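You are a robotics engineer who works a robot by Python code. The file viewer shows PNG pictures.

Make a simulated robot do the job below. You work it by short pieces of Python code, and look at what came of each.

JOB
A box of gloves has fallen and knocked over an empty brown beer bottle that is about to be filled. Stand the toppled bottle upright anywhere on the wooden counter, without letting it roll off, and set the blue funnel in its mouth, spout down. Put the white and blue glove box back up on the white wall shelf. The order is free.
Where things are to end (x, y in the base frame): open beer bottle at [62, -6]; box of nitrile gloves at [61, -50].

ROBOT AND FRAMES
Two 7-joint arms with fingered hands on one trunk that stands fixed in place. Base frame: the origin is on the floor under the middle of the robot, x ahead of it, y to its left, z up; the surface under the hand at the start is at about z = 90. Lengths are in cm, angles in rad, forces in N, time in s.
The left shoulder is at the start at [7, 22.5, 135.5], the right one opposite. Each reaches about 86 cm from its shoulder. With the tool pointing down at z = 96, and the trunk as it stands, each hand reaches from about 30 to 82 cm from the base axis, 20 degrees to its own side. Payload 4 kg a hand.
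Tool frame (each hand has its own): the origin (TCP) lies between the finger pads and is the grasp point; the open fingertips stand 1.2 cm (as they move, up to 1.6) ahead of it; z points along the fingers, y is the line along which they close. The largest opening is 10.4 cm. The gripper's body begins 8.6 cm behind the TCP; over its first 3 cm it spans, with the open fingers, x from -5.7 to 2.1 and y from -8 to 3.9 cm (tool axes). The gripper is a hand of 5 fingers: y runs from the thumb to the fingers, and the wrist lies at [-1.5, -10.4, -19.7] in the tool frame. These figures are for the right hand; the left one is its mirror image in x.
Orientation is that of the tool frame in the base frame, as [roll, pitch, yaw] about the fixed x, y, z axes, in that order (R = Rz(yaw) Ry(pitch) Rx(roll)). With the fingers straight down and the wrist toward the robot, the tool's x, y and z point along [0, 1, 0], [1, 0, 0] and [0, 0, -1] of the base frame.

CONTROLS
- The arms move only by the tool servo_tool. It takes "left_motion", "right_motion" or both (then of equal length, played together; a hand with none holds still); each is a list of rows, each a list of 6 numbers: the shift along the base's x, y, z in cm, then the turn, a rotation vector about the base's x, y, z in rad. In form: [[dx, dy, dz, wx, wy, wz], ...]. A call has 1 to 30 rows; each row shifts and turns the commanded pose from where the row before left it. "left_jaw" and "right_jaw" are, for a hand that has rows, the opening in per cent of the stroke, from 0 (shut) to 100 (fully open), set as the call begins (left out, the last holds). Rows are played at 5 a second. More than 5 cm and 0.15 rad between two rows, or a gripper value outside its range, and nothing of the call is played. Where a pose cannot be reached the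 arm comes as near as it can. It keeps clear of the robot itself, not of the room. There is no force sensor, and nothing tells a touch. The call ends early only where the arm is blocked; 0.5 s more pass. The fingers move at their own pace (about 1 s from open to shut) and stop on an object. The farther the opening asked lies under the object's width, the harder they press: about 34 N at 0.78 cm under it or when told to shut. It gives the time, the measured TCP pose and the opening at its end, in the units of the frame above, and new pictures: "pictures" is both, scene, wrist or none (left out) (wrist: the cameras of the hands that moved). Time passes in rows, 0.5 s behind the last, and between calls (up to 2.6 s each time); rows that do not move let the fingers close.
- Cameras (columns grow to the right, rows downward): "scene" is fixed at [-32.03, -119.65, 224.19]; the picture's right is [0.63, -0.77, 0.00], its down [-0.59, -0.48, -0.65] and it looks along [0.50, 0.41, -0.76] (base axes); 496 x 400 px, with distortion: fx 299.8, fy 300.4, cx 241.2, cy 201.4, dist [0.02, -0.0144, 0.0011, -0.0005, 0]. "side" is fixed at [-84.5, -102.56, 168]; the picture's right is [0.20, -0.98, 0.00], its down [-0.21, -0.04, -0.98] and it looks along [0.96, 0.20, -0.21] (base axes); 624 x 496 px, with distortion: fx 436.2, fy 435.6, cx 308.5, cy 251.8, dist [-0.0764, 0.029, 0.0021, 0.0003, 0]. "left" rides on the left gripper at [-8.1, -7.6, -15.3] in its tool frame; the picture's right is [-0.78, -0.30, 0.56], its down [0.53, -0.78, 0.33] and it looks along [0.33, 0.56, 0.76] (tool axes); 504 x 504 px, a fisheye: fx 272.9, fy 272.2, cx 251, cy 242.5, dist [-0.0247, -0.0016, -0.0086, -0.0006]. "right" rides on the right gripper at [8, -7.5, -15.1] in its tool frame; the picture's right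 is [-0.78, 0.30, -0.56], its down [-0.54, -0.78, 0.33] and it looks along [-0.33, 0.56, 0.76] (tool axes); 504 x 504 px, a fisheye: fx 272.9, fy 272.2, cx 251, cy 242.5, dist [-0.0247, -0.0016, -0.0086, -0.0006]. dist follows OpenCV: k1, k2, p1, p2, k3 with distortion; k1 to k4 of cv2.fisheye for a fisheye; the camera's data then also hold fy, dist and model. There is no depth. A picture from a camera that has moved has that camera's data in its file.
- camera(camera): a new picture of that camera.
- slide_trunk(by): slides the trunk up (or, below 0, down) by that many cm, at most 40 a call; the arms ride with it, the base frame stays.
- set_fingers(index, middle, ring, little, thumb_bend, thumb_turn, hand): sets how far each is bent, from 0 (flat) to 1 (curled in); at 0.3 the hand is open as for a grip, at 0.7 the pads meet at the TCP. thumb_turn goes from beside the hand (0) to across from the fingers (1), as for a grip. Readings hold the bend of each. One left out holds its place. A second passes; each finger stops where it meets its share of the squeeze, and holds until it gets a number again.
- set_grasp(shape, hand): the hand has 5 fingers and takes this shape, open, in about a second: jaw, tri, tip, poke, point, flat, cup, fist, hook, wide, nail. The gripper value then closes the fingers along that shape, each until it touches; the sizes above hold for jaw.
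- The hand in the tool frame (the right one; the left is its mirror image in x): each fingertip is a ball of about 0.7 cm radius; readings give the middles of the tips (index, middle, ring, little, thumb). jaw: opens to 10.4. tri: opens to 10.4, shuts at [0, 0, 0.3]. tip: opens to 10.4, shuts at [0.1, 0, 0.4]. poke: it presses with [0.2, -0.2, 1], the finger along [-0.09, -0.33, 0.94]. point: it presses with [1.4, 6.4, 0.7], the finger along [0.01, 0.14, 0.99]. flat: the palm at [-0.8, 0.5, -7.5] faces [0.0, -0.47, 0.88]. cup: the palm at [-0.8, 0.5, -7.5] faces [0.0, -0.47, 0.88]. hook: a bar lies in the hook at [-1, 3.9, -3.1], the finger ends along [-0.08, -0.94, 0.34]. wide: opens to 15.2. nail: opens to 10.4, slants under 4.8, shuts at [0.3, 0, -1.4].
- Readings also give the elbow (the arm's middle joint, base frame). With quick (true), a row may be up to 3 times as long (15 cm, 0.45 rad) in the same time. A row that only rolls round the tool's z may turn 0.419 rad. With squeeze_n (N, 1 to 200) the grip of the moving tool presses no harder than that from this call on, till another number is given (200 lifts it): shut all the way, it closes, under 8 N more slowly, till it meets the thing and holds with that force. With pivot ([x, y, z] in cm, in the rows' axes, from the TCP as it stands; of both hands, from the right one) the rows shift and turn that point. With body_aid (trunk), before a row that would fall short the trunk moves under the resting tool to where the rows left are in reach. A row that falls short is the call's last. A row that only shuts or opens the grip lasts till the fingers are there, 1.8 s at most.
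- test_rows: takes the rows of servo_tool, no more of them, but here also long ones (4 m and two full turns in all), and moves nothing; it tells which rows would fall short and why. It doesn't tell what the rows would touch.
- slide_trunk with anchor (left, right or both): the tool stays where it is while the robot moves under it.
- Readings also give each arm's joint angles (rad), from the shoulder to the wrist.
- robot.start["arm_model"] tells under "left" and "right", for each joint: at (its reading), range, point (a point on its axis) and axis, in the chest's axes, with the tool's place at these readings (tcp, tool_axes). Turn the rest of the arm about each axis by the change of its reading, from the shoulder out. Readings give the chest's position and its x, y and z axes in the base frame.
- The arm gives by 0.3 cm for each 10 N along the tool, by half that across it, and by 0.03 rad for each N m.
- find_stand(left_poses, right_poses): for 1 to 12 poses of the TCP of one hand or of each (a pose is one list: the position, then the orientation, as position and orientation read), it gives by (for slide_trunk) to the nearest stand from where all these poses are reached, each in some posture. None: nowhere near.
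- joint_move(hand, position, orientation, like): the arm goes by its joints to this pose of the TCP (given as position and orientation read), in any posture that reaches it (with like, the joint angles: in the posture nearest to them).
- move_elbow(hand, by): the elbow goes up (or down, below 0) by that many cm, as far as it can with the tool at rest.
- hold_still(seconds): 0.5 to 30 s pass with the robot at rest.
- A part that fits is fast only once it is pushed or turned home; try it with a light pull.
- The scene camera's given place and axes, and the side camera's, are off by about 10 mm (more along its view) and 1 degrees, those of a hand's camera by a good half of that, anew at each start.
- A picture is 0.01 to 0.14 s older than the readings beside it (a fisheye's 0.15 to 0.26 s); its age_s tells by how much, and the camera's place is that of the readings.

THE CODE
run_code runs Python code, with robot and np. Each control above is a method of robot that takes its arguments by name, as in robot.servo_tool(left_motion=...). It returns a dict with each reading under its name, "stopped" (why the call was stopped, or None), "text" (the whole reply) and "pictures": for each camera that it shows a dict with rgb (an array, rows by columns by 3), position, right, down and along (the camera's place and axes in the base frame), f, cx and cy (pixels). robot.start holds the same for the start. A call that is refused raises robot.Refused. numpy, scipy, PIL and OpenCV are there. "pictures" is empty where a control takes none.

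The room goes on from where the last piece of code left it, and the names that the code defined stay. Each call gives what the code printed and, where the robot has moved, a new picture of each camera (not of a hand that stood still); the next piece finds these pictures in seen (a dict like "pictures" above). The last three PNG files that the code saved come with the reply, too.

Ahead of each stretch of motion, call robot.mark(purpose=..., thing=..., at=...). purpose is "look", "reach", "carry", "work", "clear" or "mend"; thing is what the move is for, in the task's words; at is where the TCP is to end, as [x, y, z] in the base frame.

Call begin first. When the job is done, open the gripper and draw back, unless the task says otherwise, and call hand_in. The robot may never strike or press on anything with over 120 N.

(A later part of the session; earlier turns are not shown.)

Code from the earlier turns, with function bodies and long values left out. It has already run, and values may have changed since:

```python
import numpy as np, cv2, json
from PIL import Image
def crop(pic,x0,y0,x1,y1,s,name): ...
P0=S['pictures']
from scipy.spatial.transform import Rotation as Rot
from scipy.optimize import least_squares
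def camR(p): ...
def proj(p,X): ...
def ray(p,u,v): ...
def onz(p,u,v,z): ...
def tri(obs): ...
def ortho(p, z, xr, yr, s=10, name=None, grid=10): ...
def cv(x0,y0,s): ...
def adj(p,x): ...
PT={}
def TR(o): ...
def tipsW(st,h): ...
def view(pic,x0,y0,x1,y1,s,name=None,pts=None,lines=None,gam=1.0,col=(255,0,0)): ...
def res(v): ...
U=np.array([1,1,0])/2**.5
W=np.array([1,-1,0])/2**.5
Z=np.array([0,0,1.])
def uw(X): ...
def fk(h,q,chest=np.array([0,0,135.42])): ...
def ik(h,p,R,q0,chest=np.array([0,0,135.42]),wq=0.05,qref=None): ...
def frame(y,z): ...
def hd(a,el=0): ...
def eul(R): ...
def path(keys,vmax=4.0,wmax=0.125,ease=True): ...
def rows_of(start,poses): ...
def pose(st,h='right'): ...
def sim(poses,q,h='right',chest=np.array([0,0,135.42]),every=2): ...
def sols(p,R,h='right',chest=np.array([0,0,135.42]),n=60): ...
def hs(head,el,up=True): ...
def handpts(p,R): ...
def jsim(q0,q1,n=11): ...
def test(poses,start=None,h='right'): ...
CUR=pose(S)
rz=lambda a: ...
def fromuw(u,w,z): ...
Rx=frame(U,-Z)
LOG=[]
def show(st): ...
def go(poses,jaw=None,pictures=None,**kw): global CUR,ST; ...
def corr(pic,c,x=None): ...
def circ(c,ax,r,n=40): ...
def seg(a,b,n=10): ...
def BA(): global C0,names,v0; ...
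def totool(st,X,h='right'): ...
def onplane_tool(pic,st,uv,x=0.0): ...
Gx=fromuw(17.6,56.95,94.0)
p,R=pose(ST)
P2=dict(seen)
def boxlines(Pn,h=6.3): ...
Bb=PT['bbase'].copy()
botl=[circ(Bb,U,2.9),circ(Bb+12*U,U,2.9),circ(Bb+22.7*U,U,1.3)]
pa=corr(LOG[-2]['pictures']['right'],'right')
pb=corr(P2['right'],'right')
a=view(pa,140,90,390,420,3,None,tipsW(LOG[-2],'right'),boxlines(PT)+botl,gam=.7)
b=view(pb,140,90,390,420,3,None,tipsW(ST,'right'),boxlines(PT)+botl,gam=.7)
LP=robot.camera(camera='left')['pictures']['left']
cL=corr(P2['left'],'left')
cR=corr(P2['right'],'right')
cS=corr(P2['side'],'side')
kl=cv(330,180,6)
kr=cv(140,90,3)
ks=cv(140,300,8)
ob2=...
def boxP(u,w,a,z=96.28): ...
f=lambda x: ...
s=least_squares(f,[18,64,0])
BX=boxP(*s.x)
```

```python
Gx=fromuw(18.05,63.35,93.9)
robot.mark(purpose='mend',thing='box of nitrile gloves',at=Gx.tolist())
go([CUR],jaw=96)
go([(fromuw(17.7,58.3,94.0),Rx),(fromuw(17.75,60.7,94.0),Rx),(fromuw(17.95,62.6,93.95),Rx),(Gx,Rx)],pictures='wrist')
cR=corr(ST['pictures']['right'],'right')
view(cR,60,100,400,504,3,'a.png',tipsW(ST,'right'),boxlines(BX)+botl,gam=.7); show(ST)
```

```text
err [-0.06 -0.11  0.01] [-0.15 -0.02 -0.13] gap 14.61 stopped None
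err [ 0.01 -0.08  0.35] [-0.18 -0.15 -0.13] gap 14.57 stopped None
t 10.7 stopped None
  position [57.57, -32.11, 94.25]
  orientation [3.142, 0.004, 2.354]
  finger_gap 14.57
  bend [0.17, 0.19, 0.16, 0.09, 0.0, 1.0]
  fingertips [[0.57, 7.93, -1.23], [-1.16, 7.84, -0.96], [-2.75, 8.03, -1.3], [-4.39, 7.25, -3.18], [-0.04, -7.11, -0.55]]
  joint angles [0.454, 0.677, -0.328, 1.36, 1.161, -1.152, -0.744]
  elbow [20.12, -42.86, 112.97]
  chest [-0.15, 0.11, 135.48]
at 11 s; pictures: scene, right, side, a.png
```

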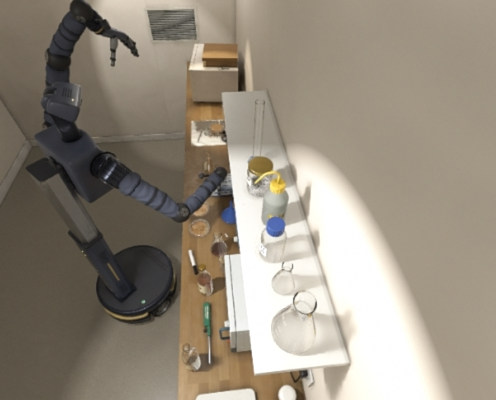

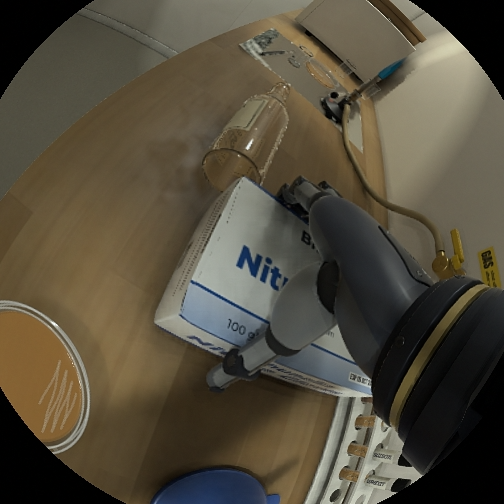

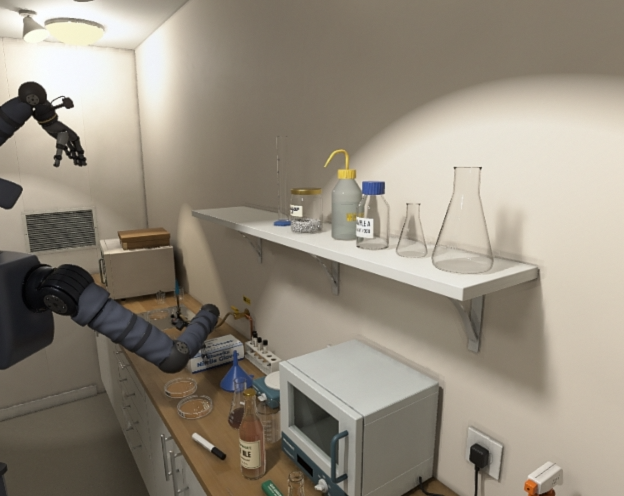

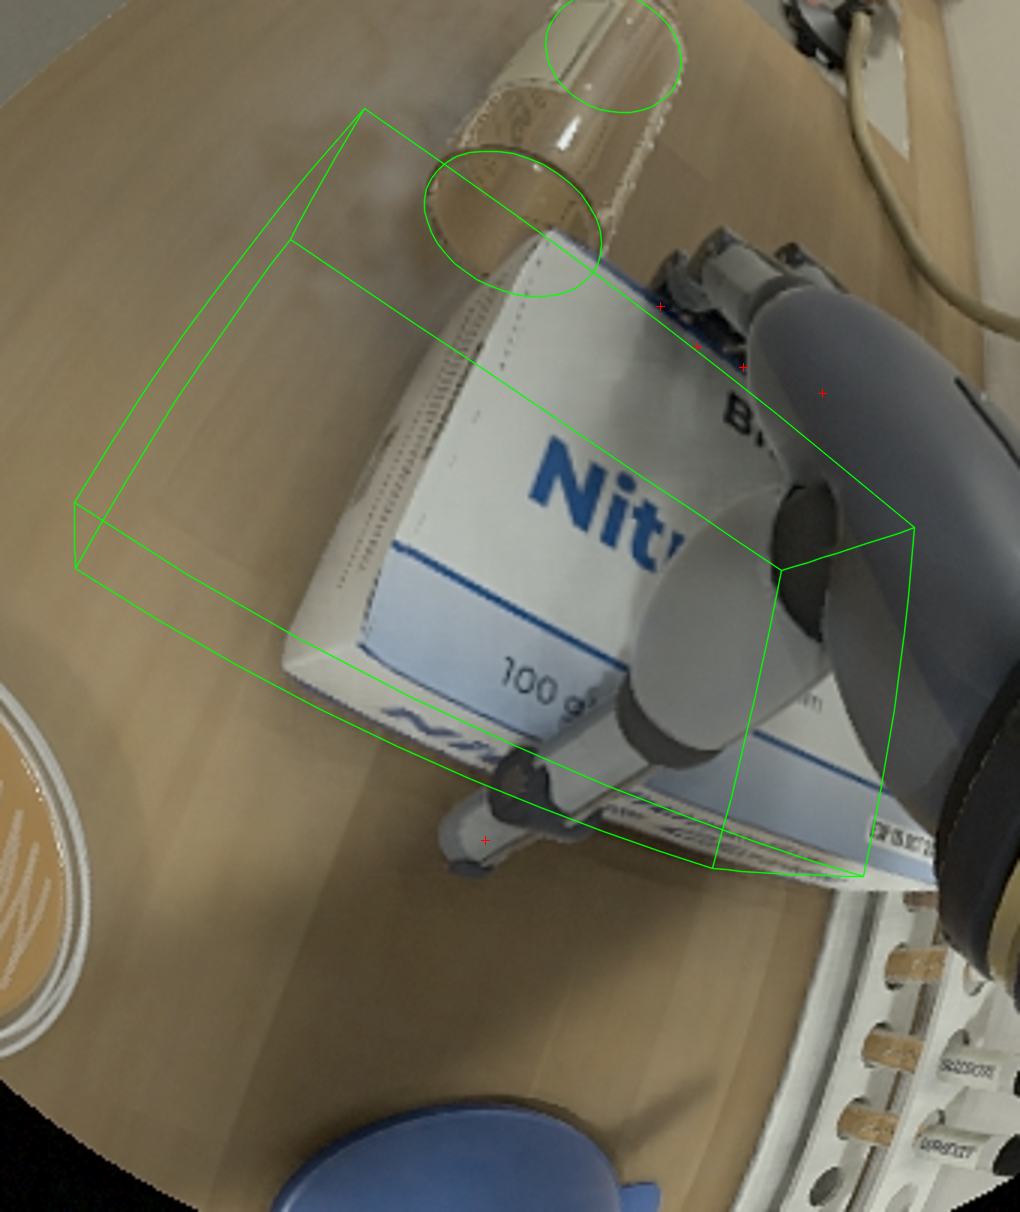

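```python
for st in LOG: print(st['time_s'],st['right_position'],st['right_finger_gap'],st['right_bend'],st['right_fingertips'],st['chest position'])
print(ST['text'])
P3=dict(seen); ST3=ST
LP=robot.camera(camera='left')['pictures']['left']; P3['left']=LP
cL=corr(LP,'left'); cR=corr(P3['right'],'right'); cS=corr(P3['side'],'side')
BX=boxP(18.9,69.6,0)
view(cL,330,150,504,300,6,'a.png',[PT['pet1'],PT['hole6'],PT['ftip'],PT['tab'],PT['cap1']],boxlines(BX))
view(cS,170,290,290,400,8,'b.png',[PT['hole6'],PT['cap1'],PT['ftip']],boxlines(BX),gam=0.7)
a=view(corr(LOG[-2]['pictures']['right'],'right') if 'right' in LOG[-2]['pictures'] else corr(P2['right'],'right'),190,290,320,410,6,None,gam=.6); b=view(cR,190,290,320,410,6,None,gam=.6)
Image.fromarray(np.hstack([a,b])).save('c.png')
```

```text
5.1 [51.57, -27.47, 105.76] 14.02 [0.19, 0.2, 0.18, 0.07, 0.0, 1.0] [[0.53, 7.8, -0.88], [-1.17, 7.71, -0.85], [-2.8, 7.66, -1.03], [-4.43, 7.28, -3.3], [-0.06, -7.77, -0.96]] [0.02, -0.01, 135.44]
6.8 [52.67, -27.85, 94.13] 14.47 [0.15, 0.18, 0.15, 0.04, 0.0, 1.0] [[0.59, 8.06, -1.21], [-1.1, 7.96, -1.0], [-2.79, 7.97, -1.44], [-4.47, 7.43, -3.59], [-0.03, -8.09, -1.2]] [-0.0, 0.01, 135.44]
7.9 [52.67, -27.88, 94.16] 13.81 [0.2, 0.22, 0.19, 0.14, 0.0, 1.0] [[0.6, 7.5, -1.02], [-1.12, 7.42, -0.6], [-2.8, 7.5, -1.02], [-4.41, 6.85, -2.9], [0.03, -6.68, -0.27]] [-0.03, 0.14, 135.54]
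9.4 [52.65, -27.93, 94.01] 14.61 [0.16, 0.19, 0.16, 0.09, 0.0, 1.0] [[0.59, 8.03, -1.31], [-1.16, 7.84, -0.96], [-2.78, 7.94, -1.29], [-4.39, 7.25, -3.18], [0.03, -7.37, -0.79]] [-0.07, -0.1, 135.54]
10.7 [57.57, -32.11, 94.25] 14.57 [0.17, 0.19, 0.16, 0.09, 0.0, 1.0] [[0.57, 7.93, -1.23], [-1.16, 7.84, -0.96], [-2.75, 8.03, -1.3], [-4.39, 7.25, -3.18], [-0.04, -7.11, -0.55]] [-0.15, 0.11, 135.48]
time_s: 10.7
left_position: [37.05, -2.59, 166.48]
left_orientation: [-3.142, 0.0, 1.571]
left_finger_gap: 10.35
left_shape: jaw
left_bend: [0.3, 0.3, 0.3, 0.3, 0.3, 0.97]
left_fingertips: [[-0.61, 5.81, 0.28], [1.1, 5.88, 0.35], [2.82, 6.05, 0.04], [4.32, 5.68, -1.88], [-0.03, -5.94, 0.18]]
left_joint angles: [2.698, 0.019, -1.414, 0.899, -1.271, 1.986, -2.159]
left_elbow: [20.62, 21.4, 165.41]
right_position: [57.57, -32.11, 94.25]
right_orientation: [3.142, 0.004, 2.354]
right_finger_gap: 14.57
right_shape: wide
right_bend: [0.17, 0.19, 0.16, 0.09, 0.0, 1.0]
right_fingertips: [[0.57, 7.93, -1.23], [-1.16, 7.84, -0.96], [-2.75, 8.03, -1.3], [-4.39, 7.25, -3.18], [-0.04, -7.11, -0.55]]
right_joint angles: [0.454, 0.677, -0.328, 1.36, 1.161, -1.152, -0.744]
right_elbow: [20.12, -42.86, 112.97]
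right joints allow a turn about the tool's z of: [3.665, -1.396]
trunk travel left (down, up): [-85.0, 9.0]
chest position: [-0.15, 0.11, 135.48]
chest axes: [[1.0, -0.0001, 0.0006], [0.0001, 1.0, -0.0002], [-0.0006, 0.0002, 1.0]]
at 11 s; pictures: a.png, b.png, c.png
```

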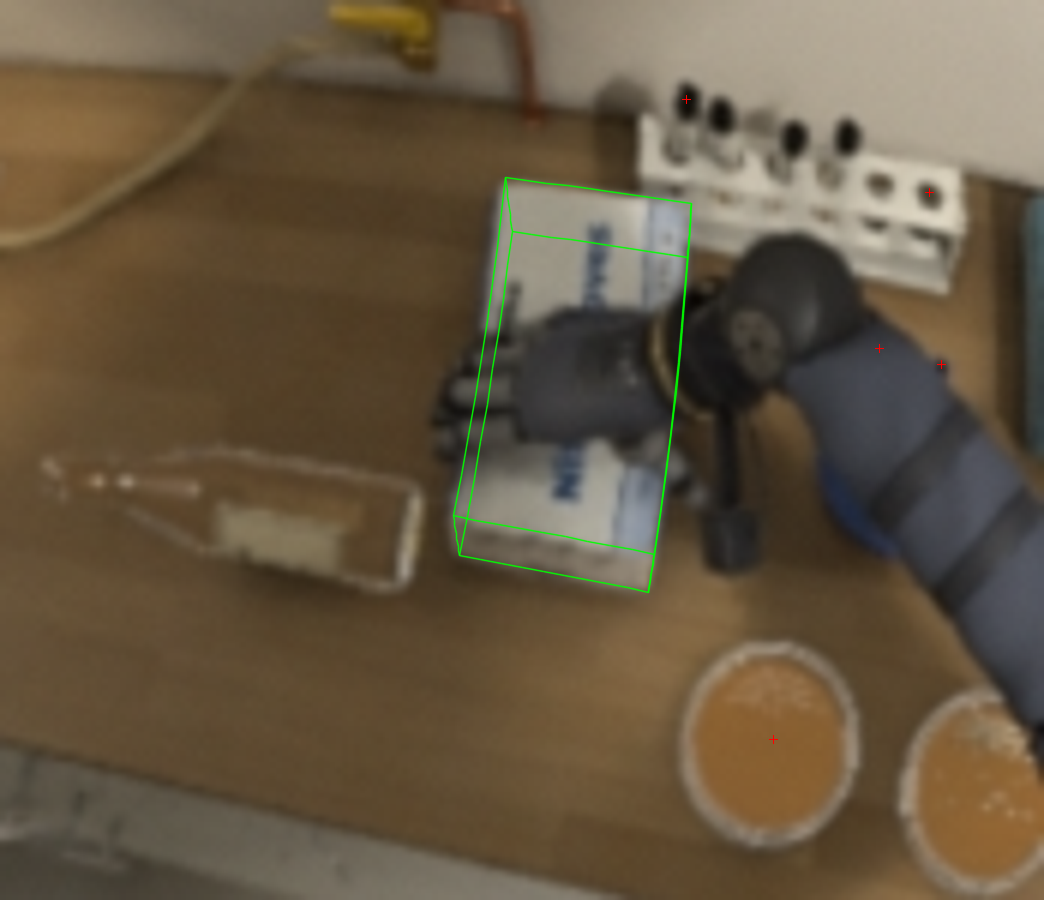

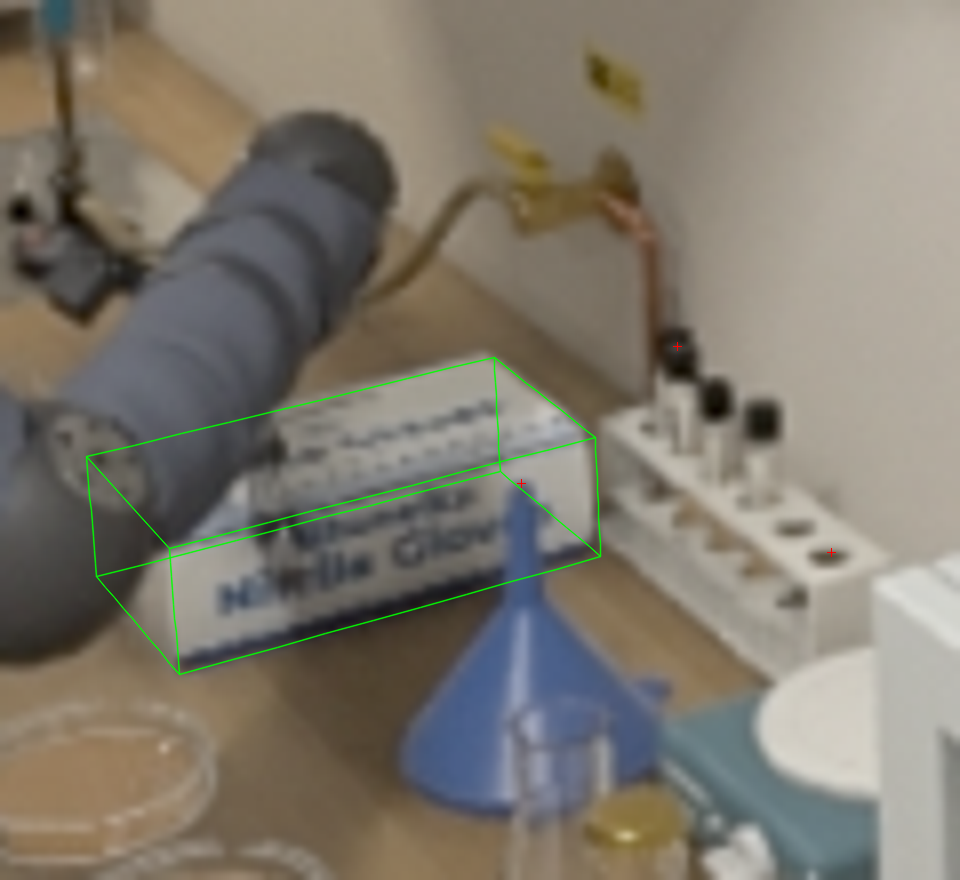

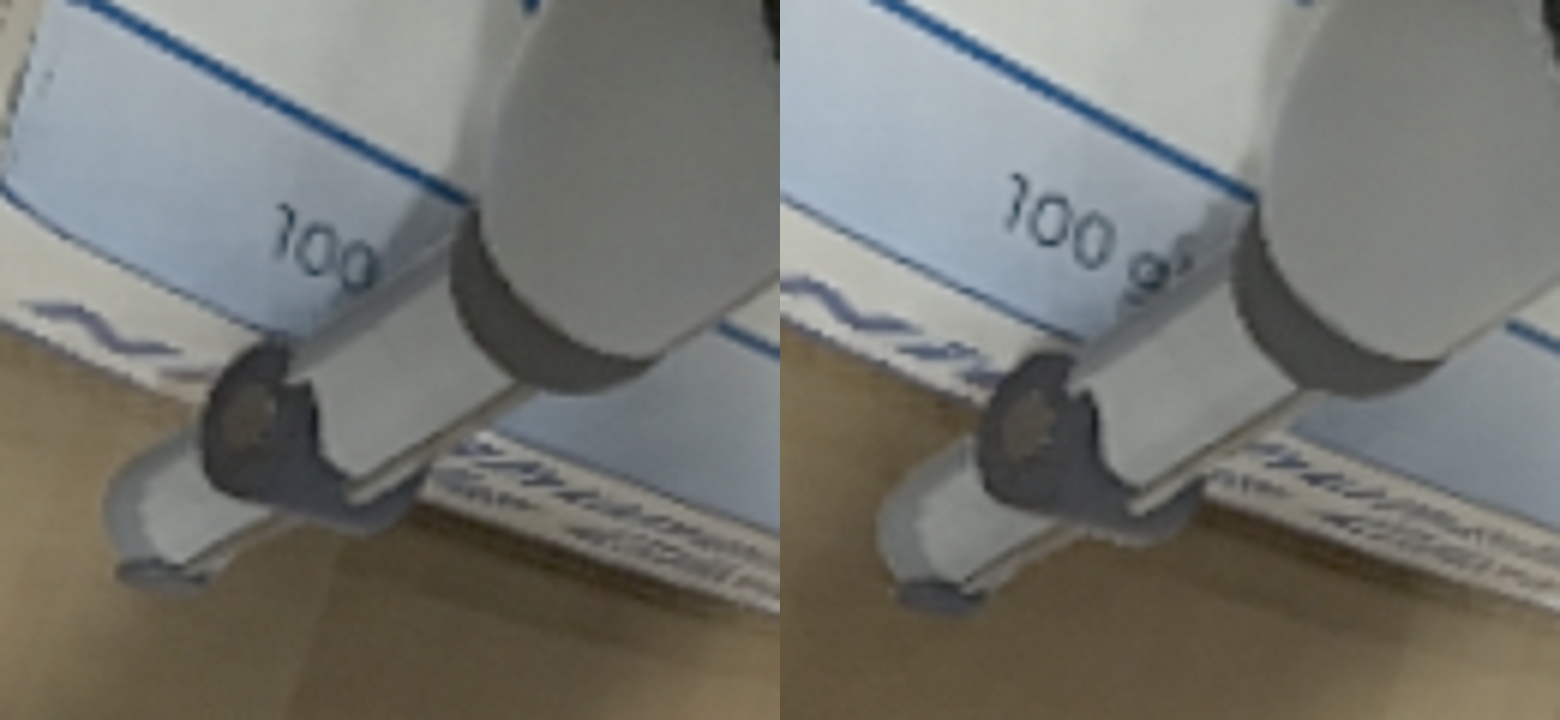

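```python
Gx=fromuw(18.3,69.3,94.1)
robot.mark(purpose='mend',thing='box of nitrile gloves',at=Gx.tolist())
go([CUR],jaw=100); print(ST['right_fingertips'],ST['right_bend'],ST['time_s'])
go([(CUR[0]+[0,0,1.5],Rx),(CUR[0]+[0,0,3.8],Rx)],pictures='wrist'); show(ST)
cR=corr(ST['pictures']['right'],'right')
view(cR,60,100,400,504,3,'a.png',tipsW(ST,'right'),boxlines(BX)+botl,gam=.7)
```

```text
err [-0.04 -0.02  0.14] [-0.1  -0.06 -0.13] gap 15.08 stopped None
[[0.55, 8.27, -1.35], [-1.15, 8.25, -1.21], [-2.79, 8.42, -1.7], [-4.51, 7.62, -3.49], [0.09, -8.34, -1.57]] [0.14, 0.16, 0.13, 0.01, 0.0, 1.0] 11.6
err [-0.09 -0.1   0.19] [-0.18 -0.15 -0.13] gap 15.2 stopped None
t 12.5 stopped None
  position [57.47, -32.13, 97.89]
  orientation [3.142, 0.004, 2.354]
  finger_gap 15.2
  bend [0.15, 0.16, 0.13, 0.01, 0.0, 1.0]
  fingertips [[0.62, 8.2, -1.48], [-1.15, 8.25, -1.21], [-2.79, 8.42, -1.7], [-4.48, 7.58, -3.57], [0.01, -8.32, -1.71]]
  joint angles [0.478, 0.712, -0.316, 1.435, 1.171, -1.216, -0.677]
  elbow [20.3, -43.47, 114.16]
  chest [-0.09, -0.04, 135.43]
at 13 s; pictures: scene, right, side, a.png
```

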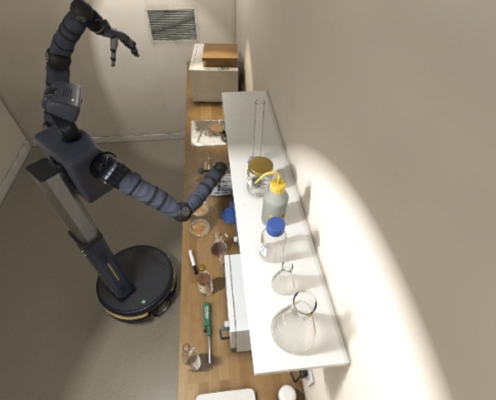

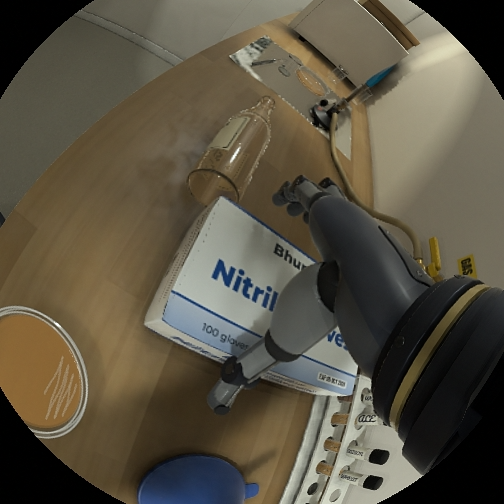

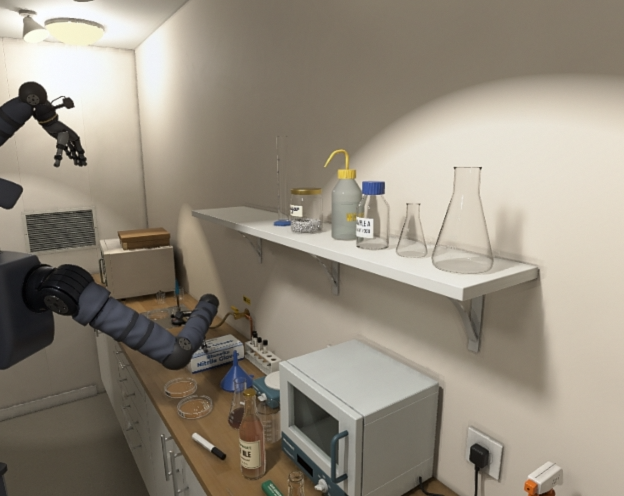

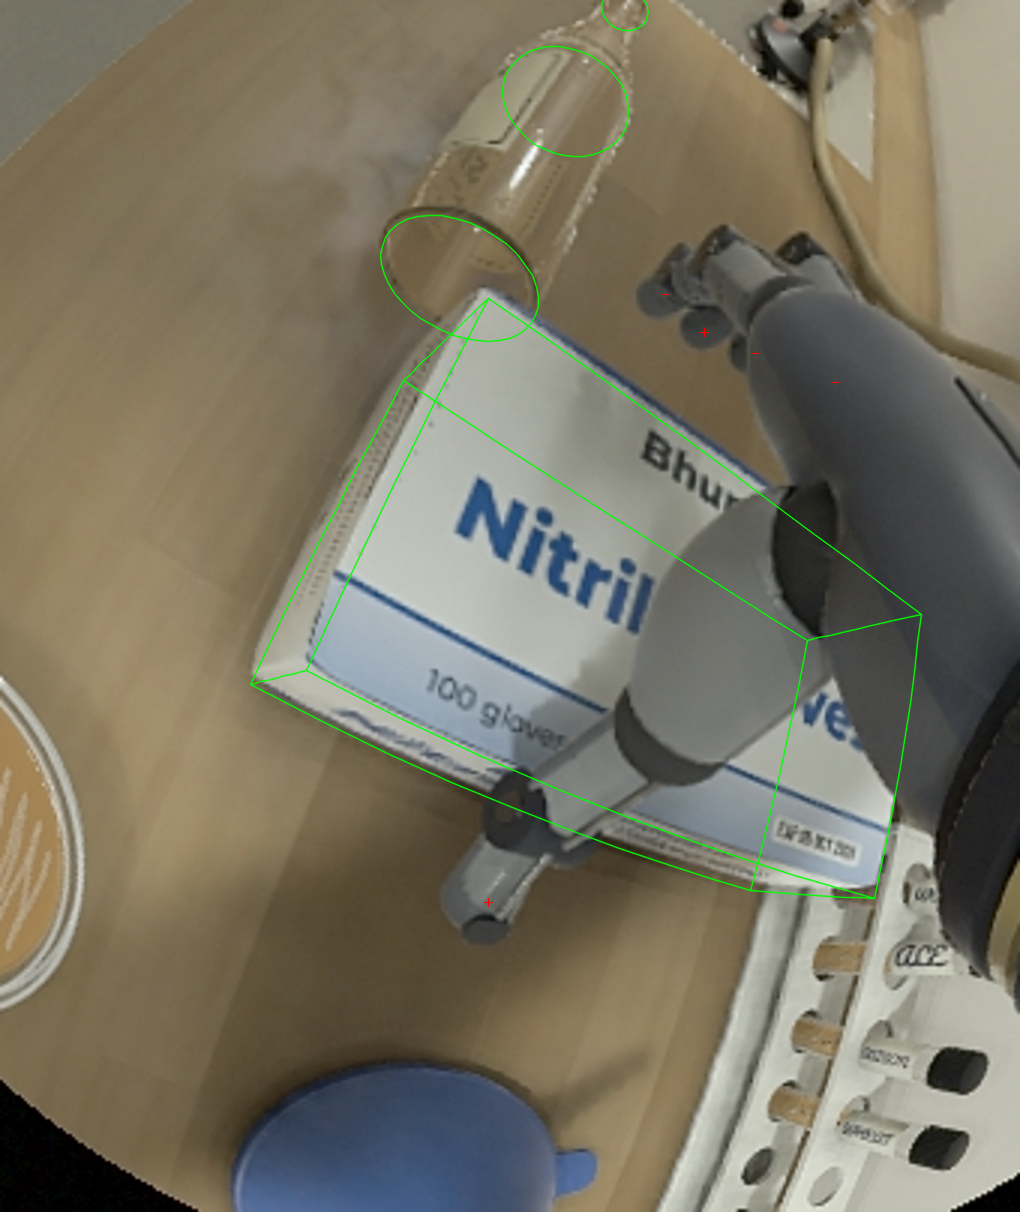

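```python
Gx=fromuw(18.4,69.25,93.95)
robot.mark(purpose='mend',thing='box of nitrile gloves',at=Gx.tolist())
go([(fromuw(18.15,65.3,97.8),Rx),(fromuw(18.35,68.3,97.4),Rx),(fromuw(18.4,69.25,95.9),Rx),(fromuw(18.4,69.25,94.5),Rx),(Gx,Rx)],pictures='wrist')
BX=boxP(19.15,69.55,0)
cR=corr(ST['pictures']['right'],'right')
view(cR,40,100,400,504,3,'a.png',tipsW(ST,'right'),boxlines(BX)+botl,gam=.7); show(ST)
```

```text
err [ 0.05 -0.05  0.04] [-0.19  0.02 -0.01] gap 15.2 stopped None
t 13.9 stopped None
  position [62.03, -36.01, 93.99]
  orientation [-3.139, 0.002, 2.356]
  finger_gap 15.2
  bend [0.15, 0.16, 0.13, 0.01, 0.0, 1.0]
  fingertips [[0.62, 8.2, -1.48], [-1.15, 8.25, -1.21], [-2.79, 8.42, -1.7], [-4.48, 7.58, -3.57], [0.01, -8.32, -1.71]]
  joint angles [0.639, 0.623, -0.342, 1.035, 1.206, -1.175, -0.949]
  elbow [24.75, -41.24, 114.78]
  chest [0.06, 0.04, 135.43]
at 14 s; pictures: scene, right, side, a.png
```

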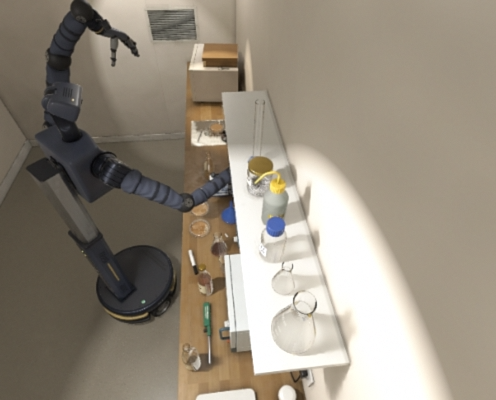

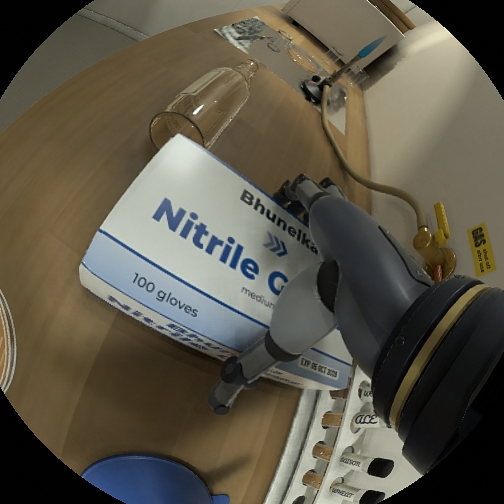

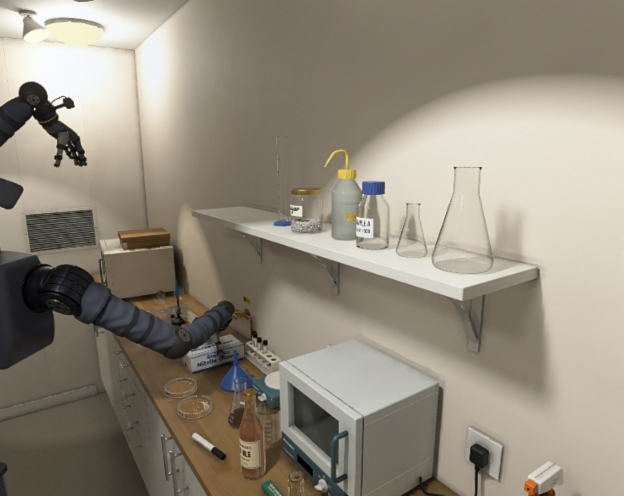

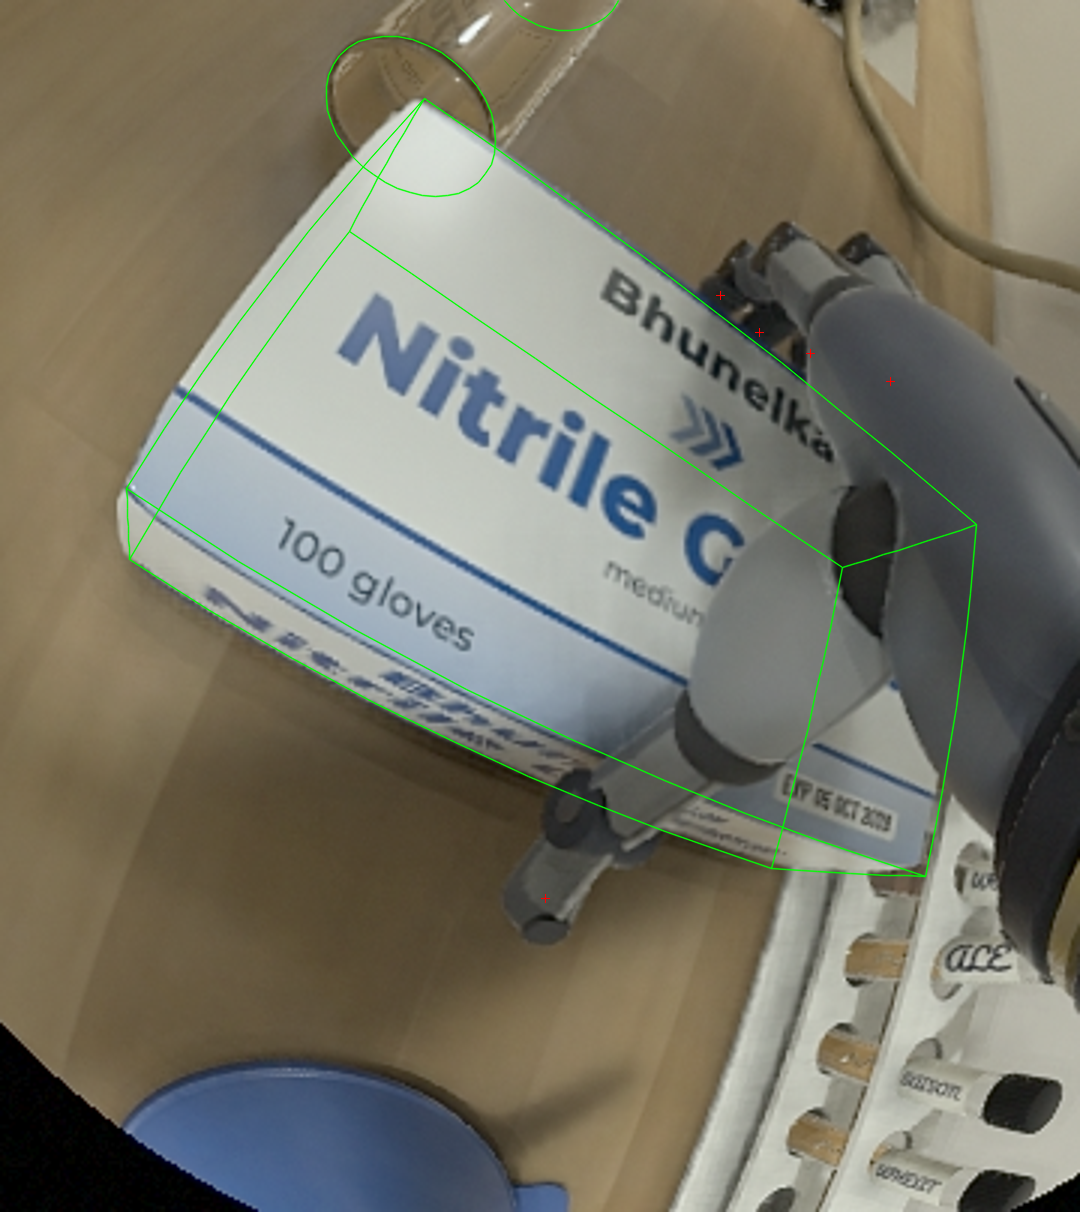

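```python
go([CUR],jaw=0,pictures='wrist'); print(ST['right_fingertips'],ST['right_bend'],ST['time_s']); STg=ST
robot.mark(purpose='carry',thing='box of nitrile gloves',at=[61,-50,151.7])
go([(Gx+[0,0,0.7]-0.1*W,Rx),(Gx+[0,0,2]-0.4*W,Rx),(Gx+[0,0,3.2]-0.8*W,Rx)],pictures='wrist'); show(ST)
a=view(STg['pictures']['right'],60,110,380,420,2); b=view(ST['pictures']['right'],60,110,380,420,2)
Image.fromarray(np.hstack([a,b])).save('a.png')
```

```text
err [-0.01  0.09  0.22] [-0.14 -0.51  0.1 ] gap 14.31 stopped None
[[0.58, 7.98, -1.23], [-1.11, 7.17, -0.29], [-2.64, 7.27, -0.75], [-4.34, 6.8, -2.66], [0.01, -8.37, -1.32]] [0.17, 0.23, 0.21, 0.16, 0.0, 1.0] 14.8
err [-0.01 -0.04 -0.05] [-0.19  0.11 -0.07] gap 11.93 stopped None
t 15.9 stopped None
  position [61.4, -35.43, 97.1]
  orientation [-3.138, 0.001, 2.355]
  finger_gap 11.93
  bend [0.29, 0.28, 0.27, 0.26, 0.05, 0.98]
  fingertips [[0.59, 6.38, -0.19], [-1.14, 6.39, 0.09], [-2.73, 6.38, -0.29], [-4.27, 6.18, -2.34], [0.03, -6.72, -0.27]]
  joint angles [0.627, 0.661, -0.335, 1.166, 1.197, -1.229, -0.846]
  elbow [23.97, -42.26, 115.35]
  chest [0.05, 0.07, 135.52]
at 16 s; pictures: scene, right, side, a.png
```

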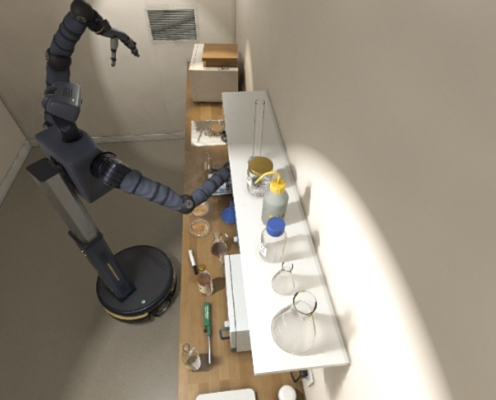

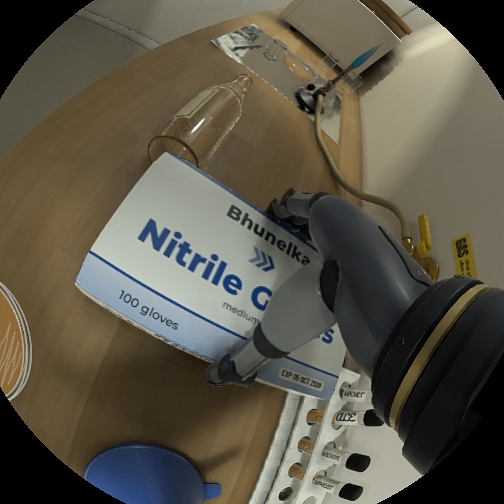

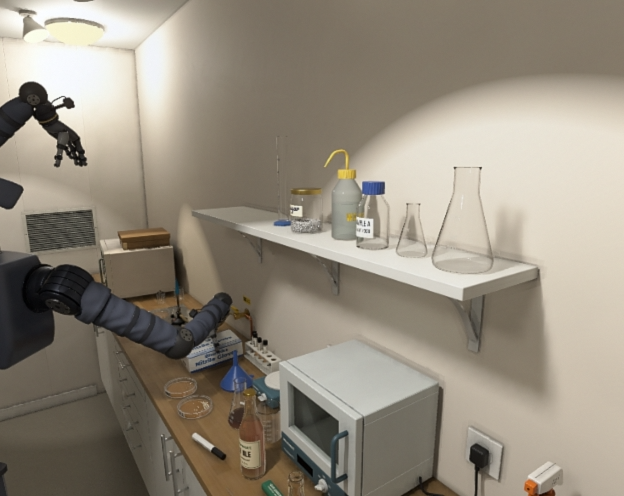

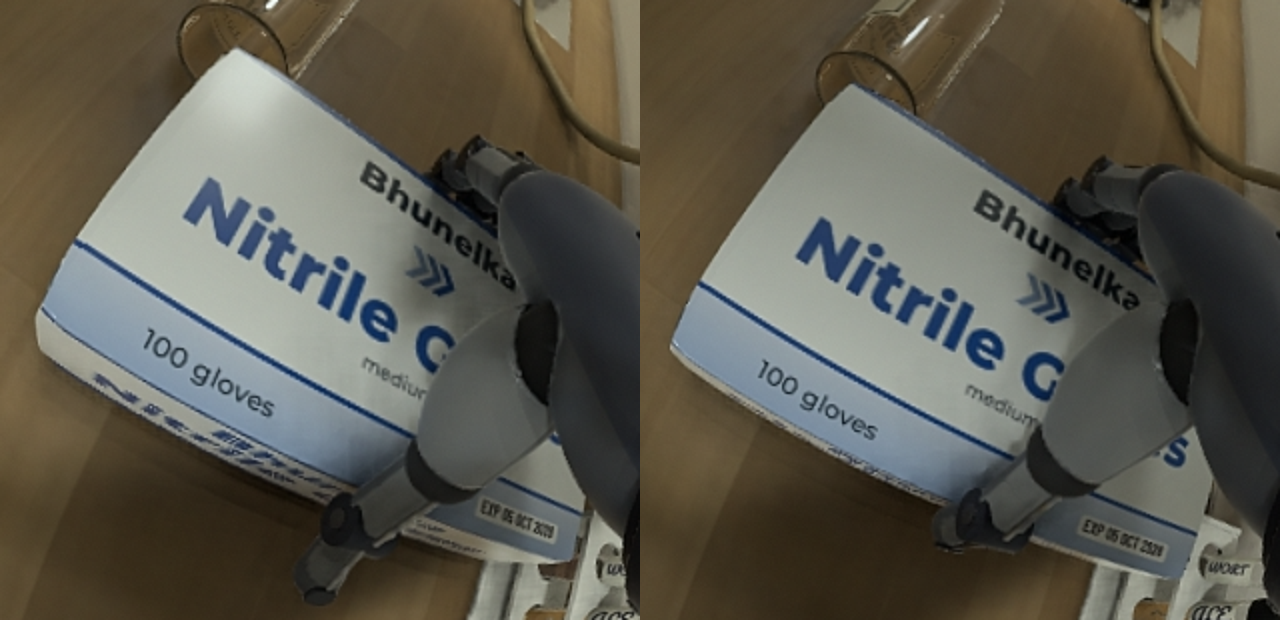

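```python
STr=LOG[-3]; ref=corr(STr['pictures']['right'],'right')
def gray(p,s=2): return cv2.resize(cv2.cvtColor(np.asarray(p['rgb']).astype(np.uint8),cv2.COLOR_RGB2GRAY),None,fx=s,fy=s,interpolation=cv2.INTER_CUBIC)
sift=cv2.SIFT_create(contrastThreshold=0.02)
mask=np.zeros((1008,1008),np.uint8); cv2.fillPoly(mask,[np.array([[180,140],[310,232],[305,262],[270,300],[262,335],[232,350],[84,260]])*2],255); cv2.fillPoly(mask,[np.array([[298,355],[345,372],[340,388],[295,372]])*2],255)
kp0,de0=sift.detectAndCompute(gray(ref),mask)
BC0=fromuw(19.15,69.55,96.28)
X0b=np.array([onz(ref,(k.pt[0]+.5)/2-.5,(k.pt[1]+.5)/2-.5,96.28) for k in kp0])-BC0
def boxfit(st,pic=None):
    pic=corr(pic or st['pictures']['right'],'right'); kp,de=sift.detectAndCompute(gray(pic),None)
    ms=[m for m,n in cv2.BFMatcher().knnMatch(de0,de,k=2) if m.distance<0.75*n.distance]
    X=X0b[[m.queryIdx for m in ms]]; uv=(np.array([kp[m.trainIdx].pt for m in ms])+.5)/2-.5
    p,R=pose(st); p0,R0_=pose(STr); Ri=R@R0_.T; ci=p+Ri@(BC0-p0)
    f=lambda x:(proj(pic,ci+x[:3]+X@(Rot.from_rotvec(x[3:]).as_matrix()@Ri).T)-uv).ravel()
    s=least_squares(f,np.zeros(6),loss='soft_l1',f_scale=2); s=least_squares(f,s.x,loss='cauchy',f_scale=0.5)
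    e=np.linalg.norm(s.fun.reshape(-1,2),axis=1); Rb=Rot.from_rotvec(s.x[3:6]).as_matrix()@Ri; c=ci+s.x[:3]
    print('inl',(e<1).sum(),'/',len(e),'top centre',c,'uw',uw(c),'in tool',(c-p)@R,'rot in tool deg',np.degrees(s.x[3:]@R),'normal',Rb@Z)
    return c,Rb
c,Rb=boxfit(ST)
def boxL(c,Rb): return [c+(l_-BC0)@Rb.T for l_ in boxlines(BX)]
view(corr(seen['side'],'side'),170,290,290,400,8,'b.png',tipsW(ST,'right'),boxL(c,Rb),gam=0.7)
view(corr(seen['right'],'right'),60,130,380,420,3,'a.png',tipsW(ST,'right'),boxL(c,Rb),gam=0.6)
```

```text
inl 159 / 183 top centre [ 61.48 -35.57  98.19] uw [18.32 68.63 98.19] in tool [-0.16 -0.04 -1.09] rot in tool deg [-4.72 -4.28  1.17] normal [-0.11 -0.    0.99]
at 16 s; pictures: b.png, a.png
```

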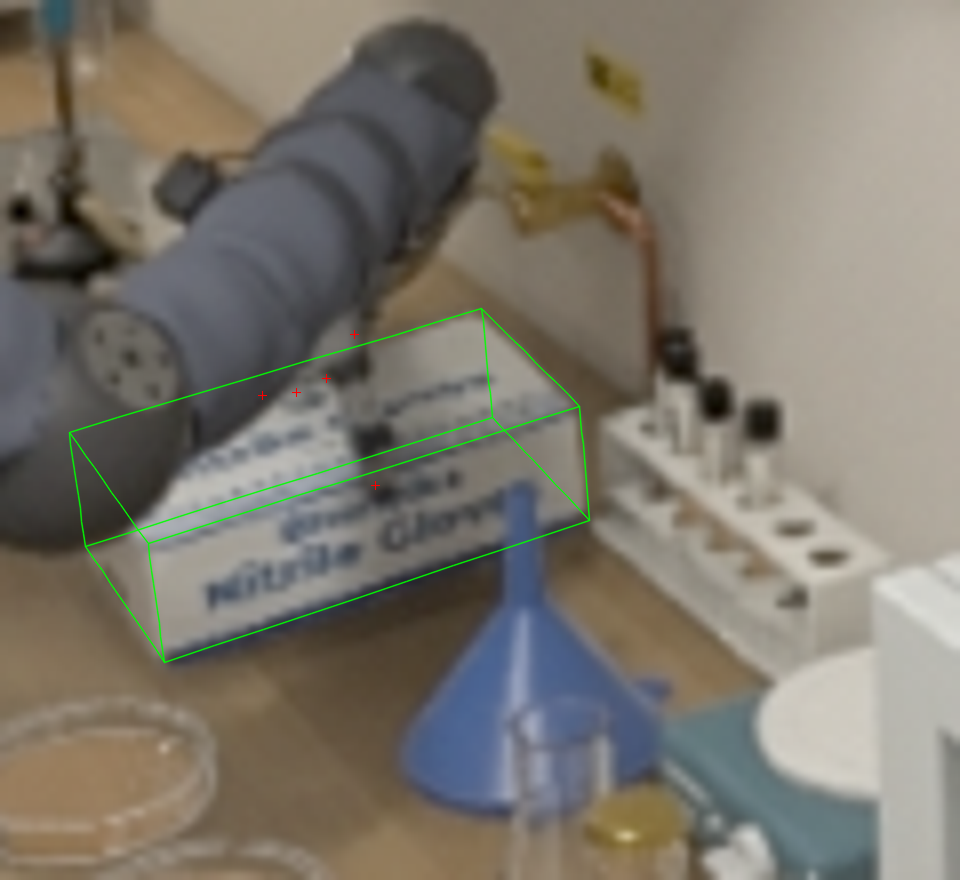

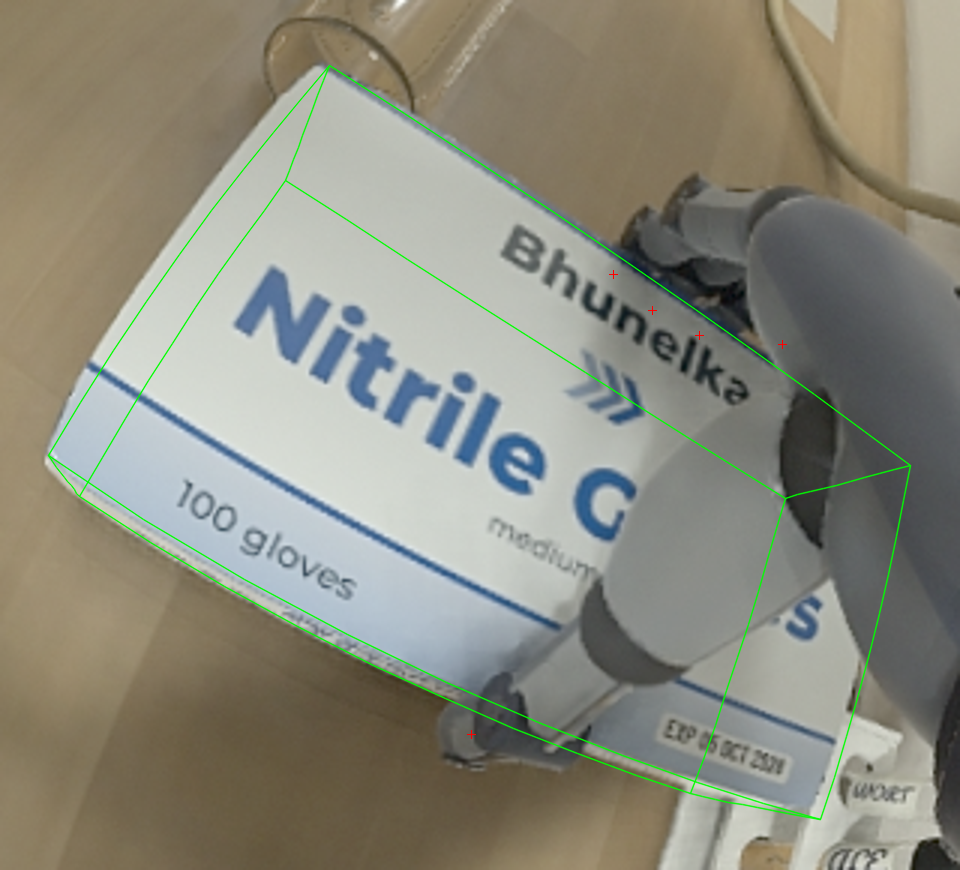

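```python
P4=dict(seen); ST4=ST
ims=[view(s_['pictures']['right'],190,290,320,420,4,None,gam=.55) for s_ in (STr,STg,ST)]
ims2=[view(p_,190,290,320,420,4,None,gam=.55) for p_ in (P0['right'],P2['right'],P3['right'])]
Image.fromarray(np.vstack([np.hstack(ims),np.hstack(ims2)])).save('a.png')
view(corr(seen['side'],'side'),200,325,240,365,20,'b.png',tipsW(ST,'right'),gam=0.6)
LP=robot.camera(camera='left')['pictures']['left']
view(corr(LP,'left'),390,170,470,260,10,'c.png',tipsW(ST,'right'),gam=.6)
```

```text
at 16 s; pictures: a.png, b.png, c.png
```

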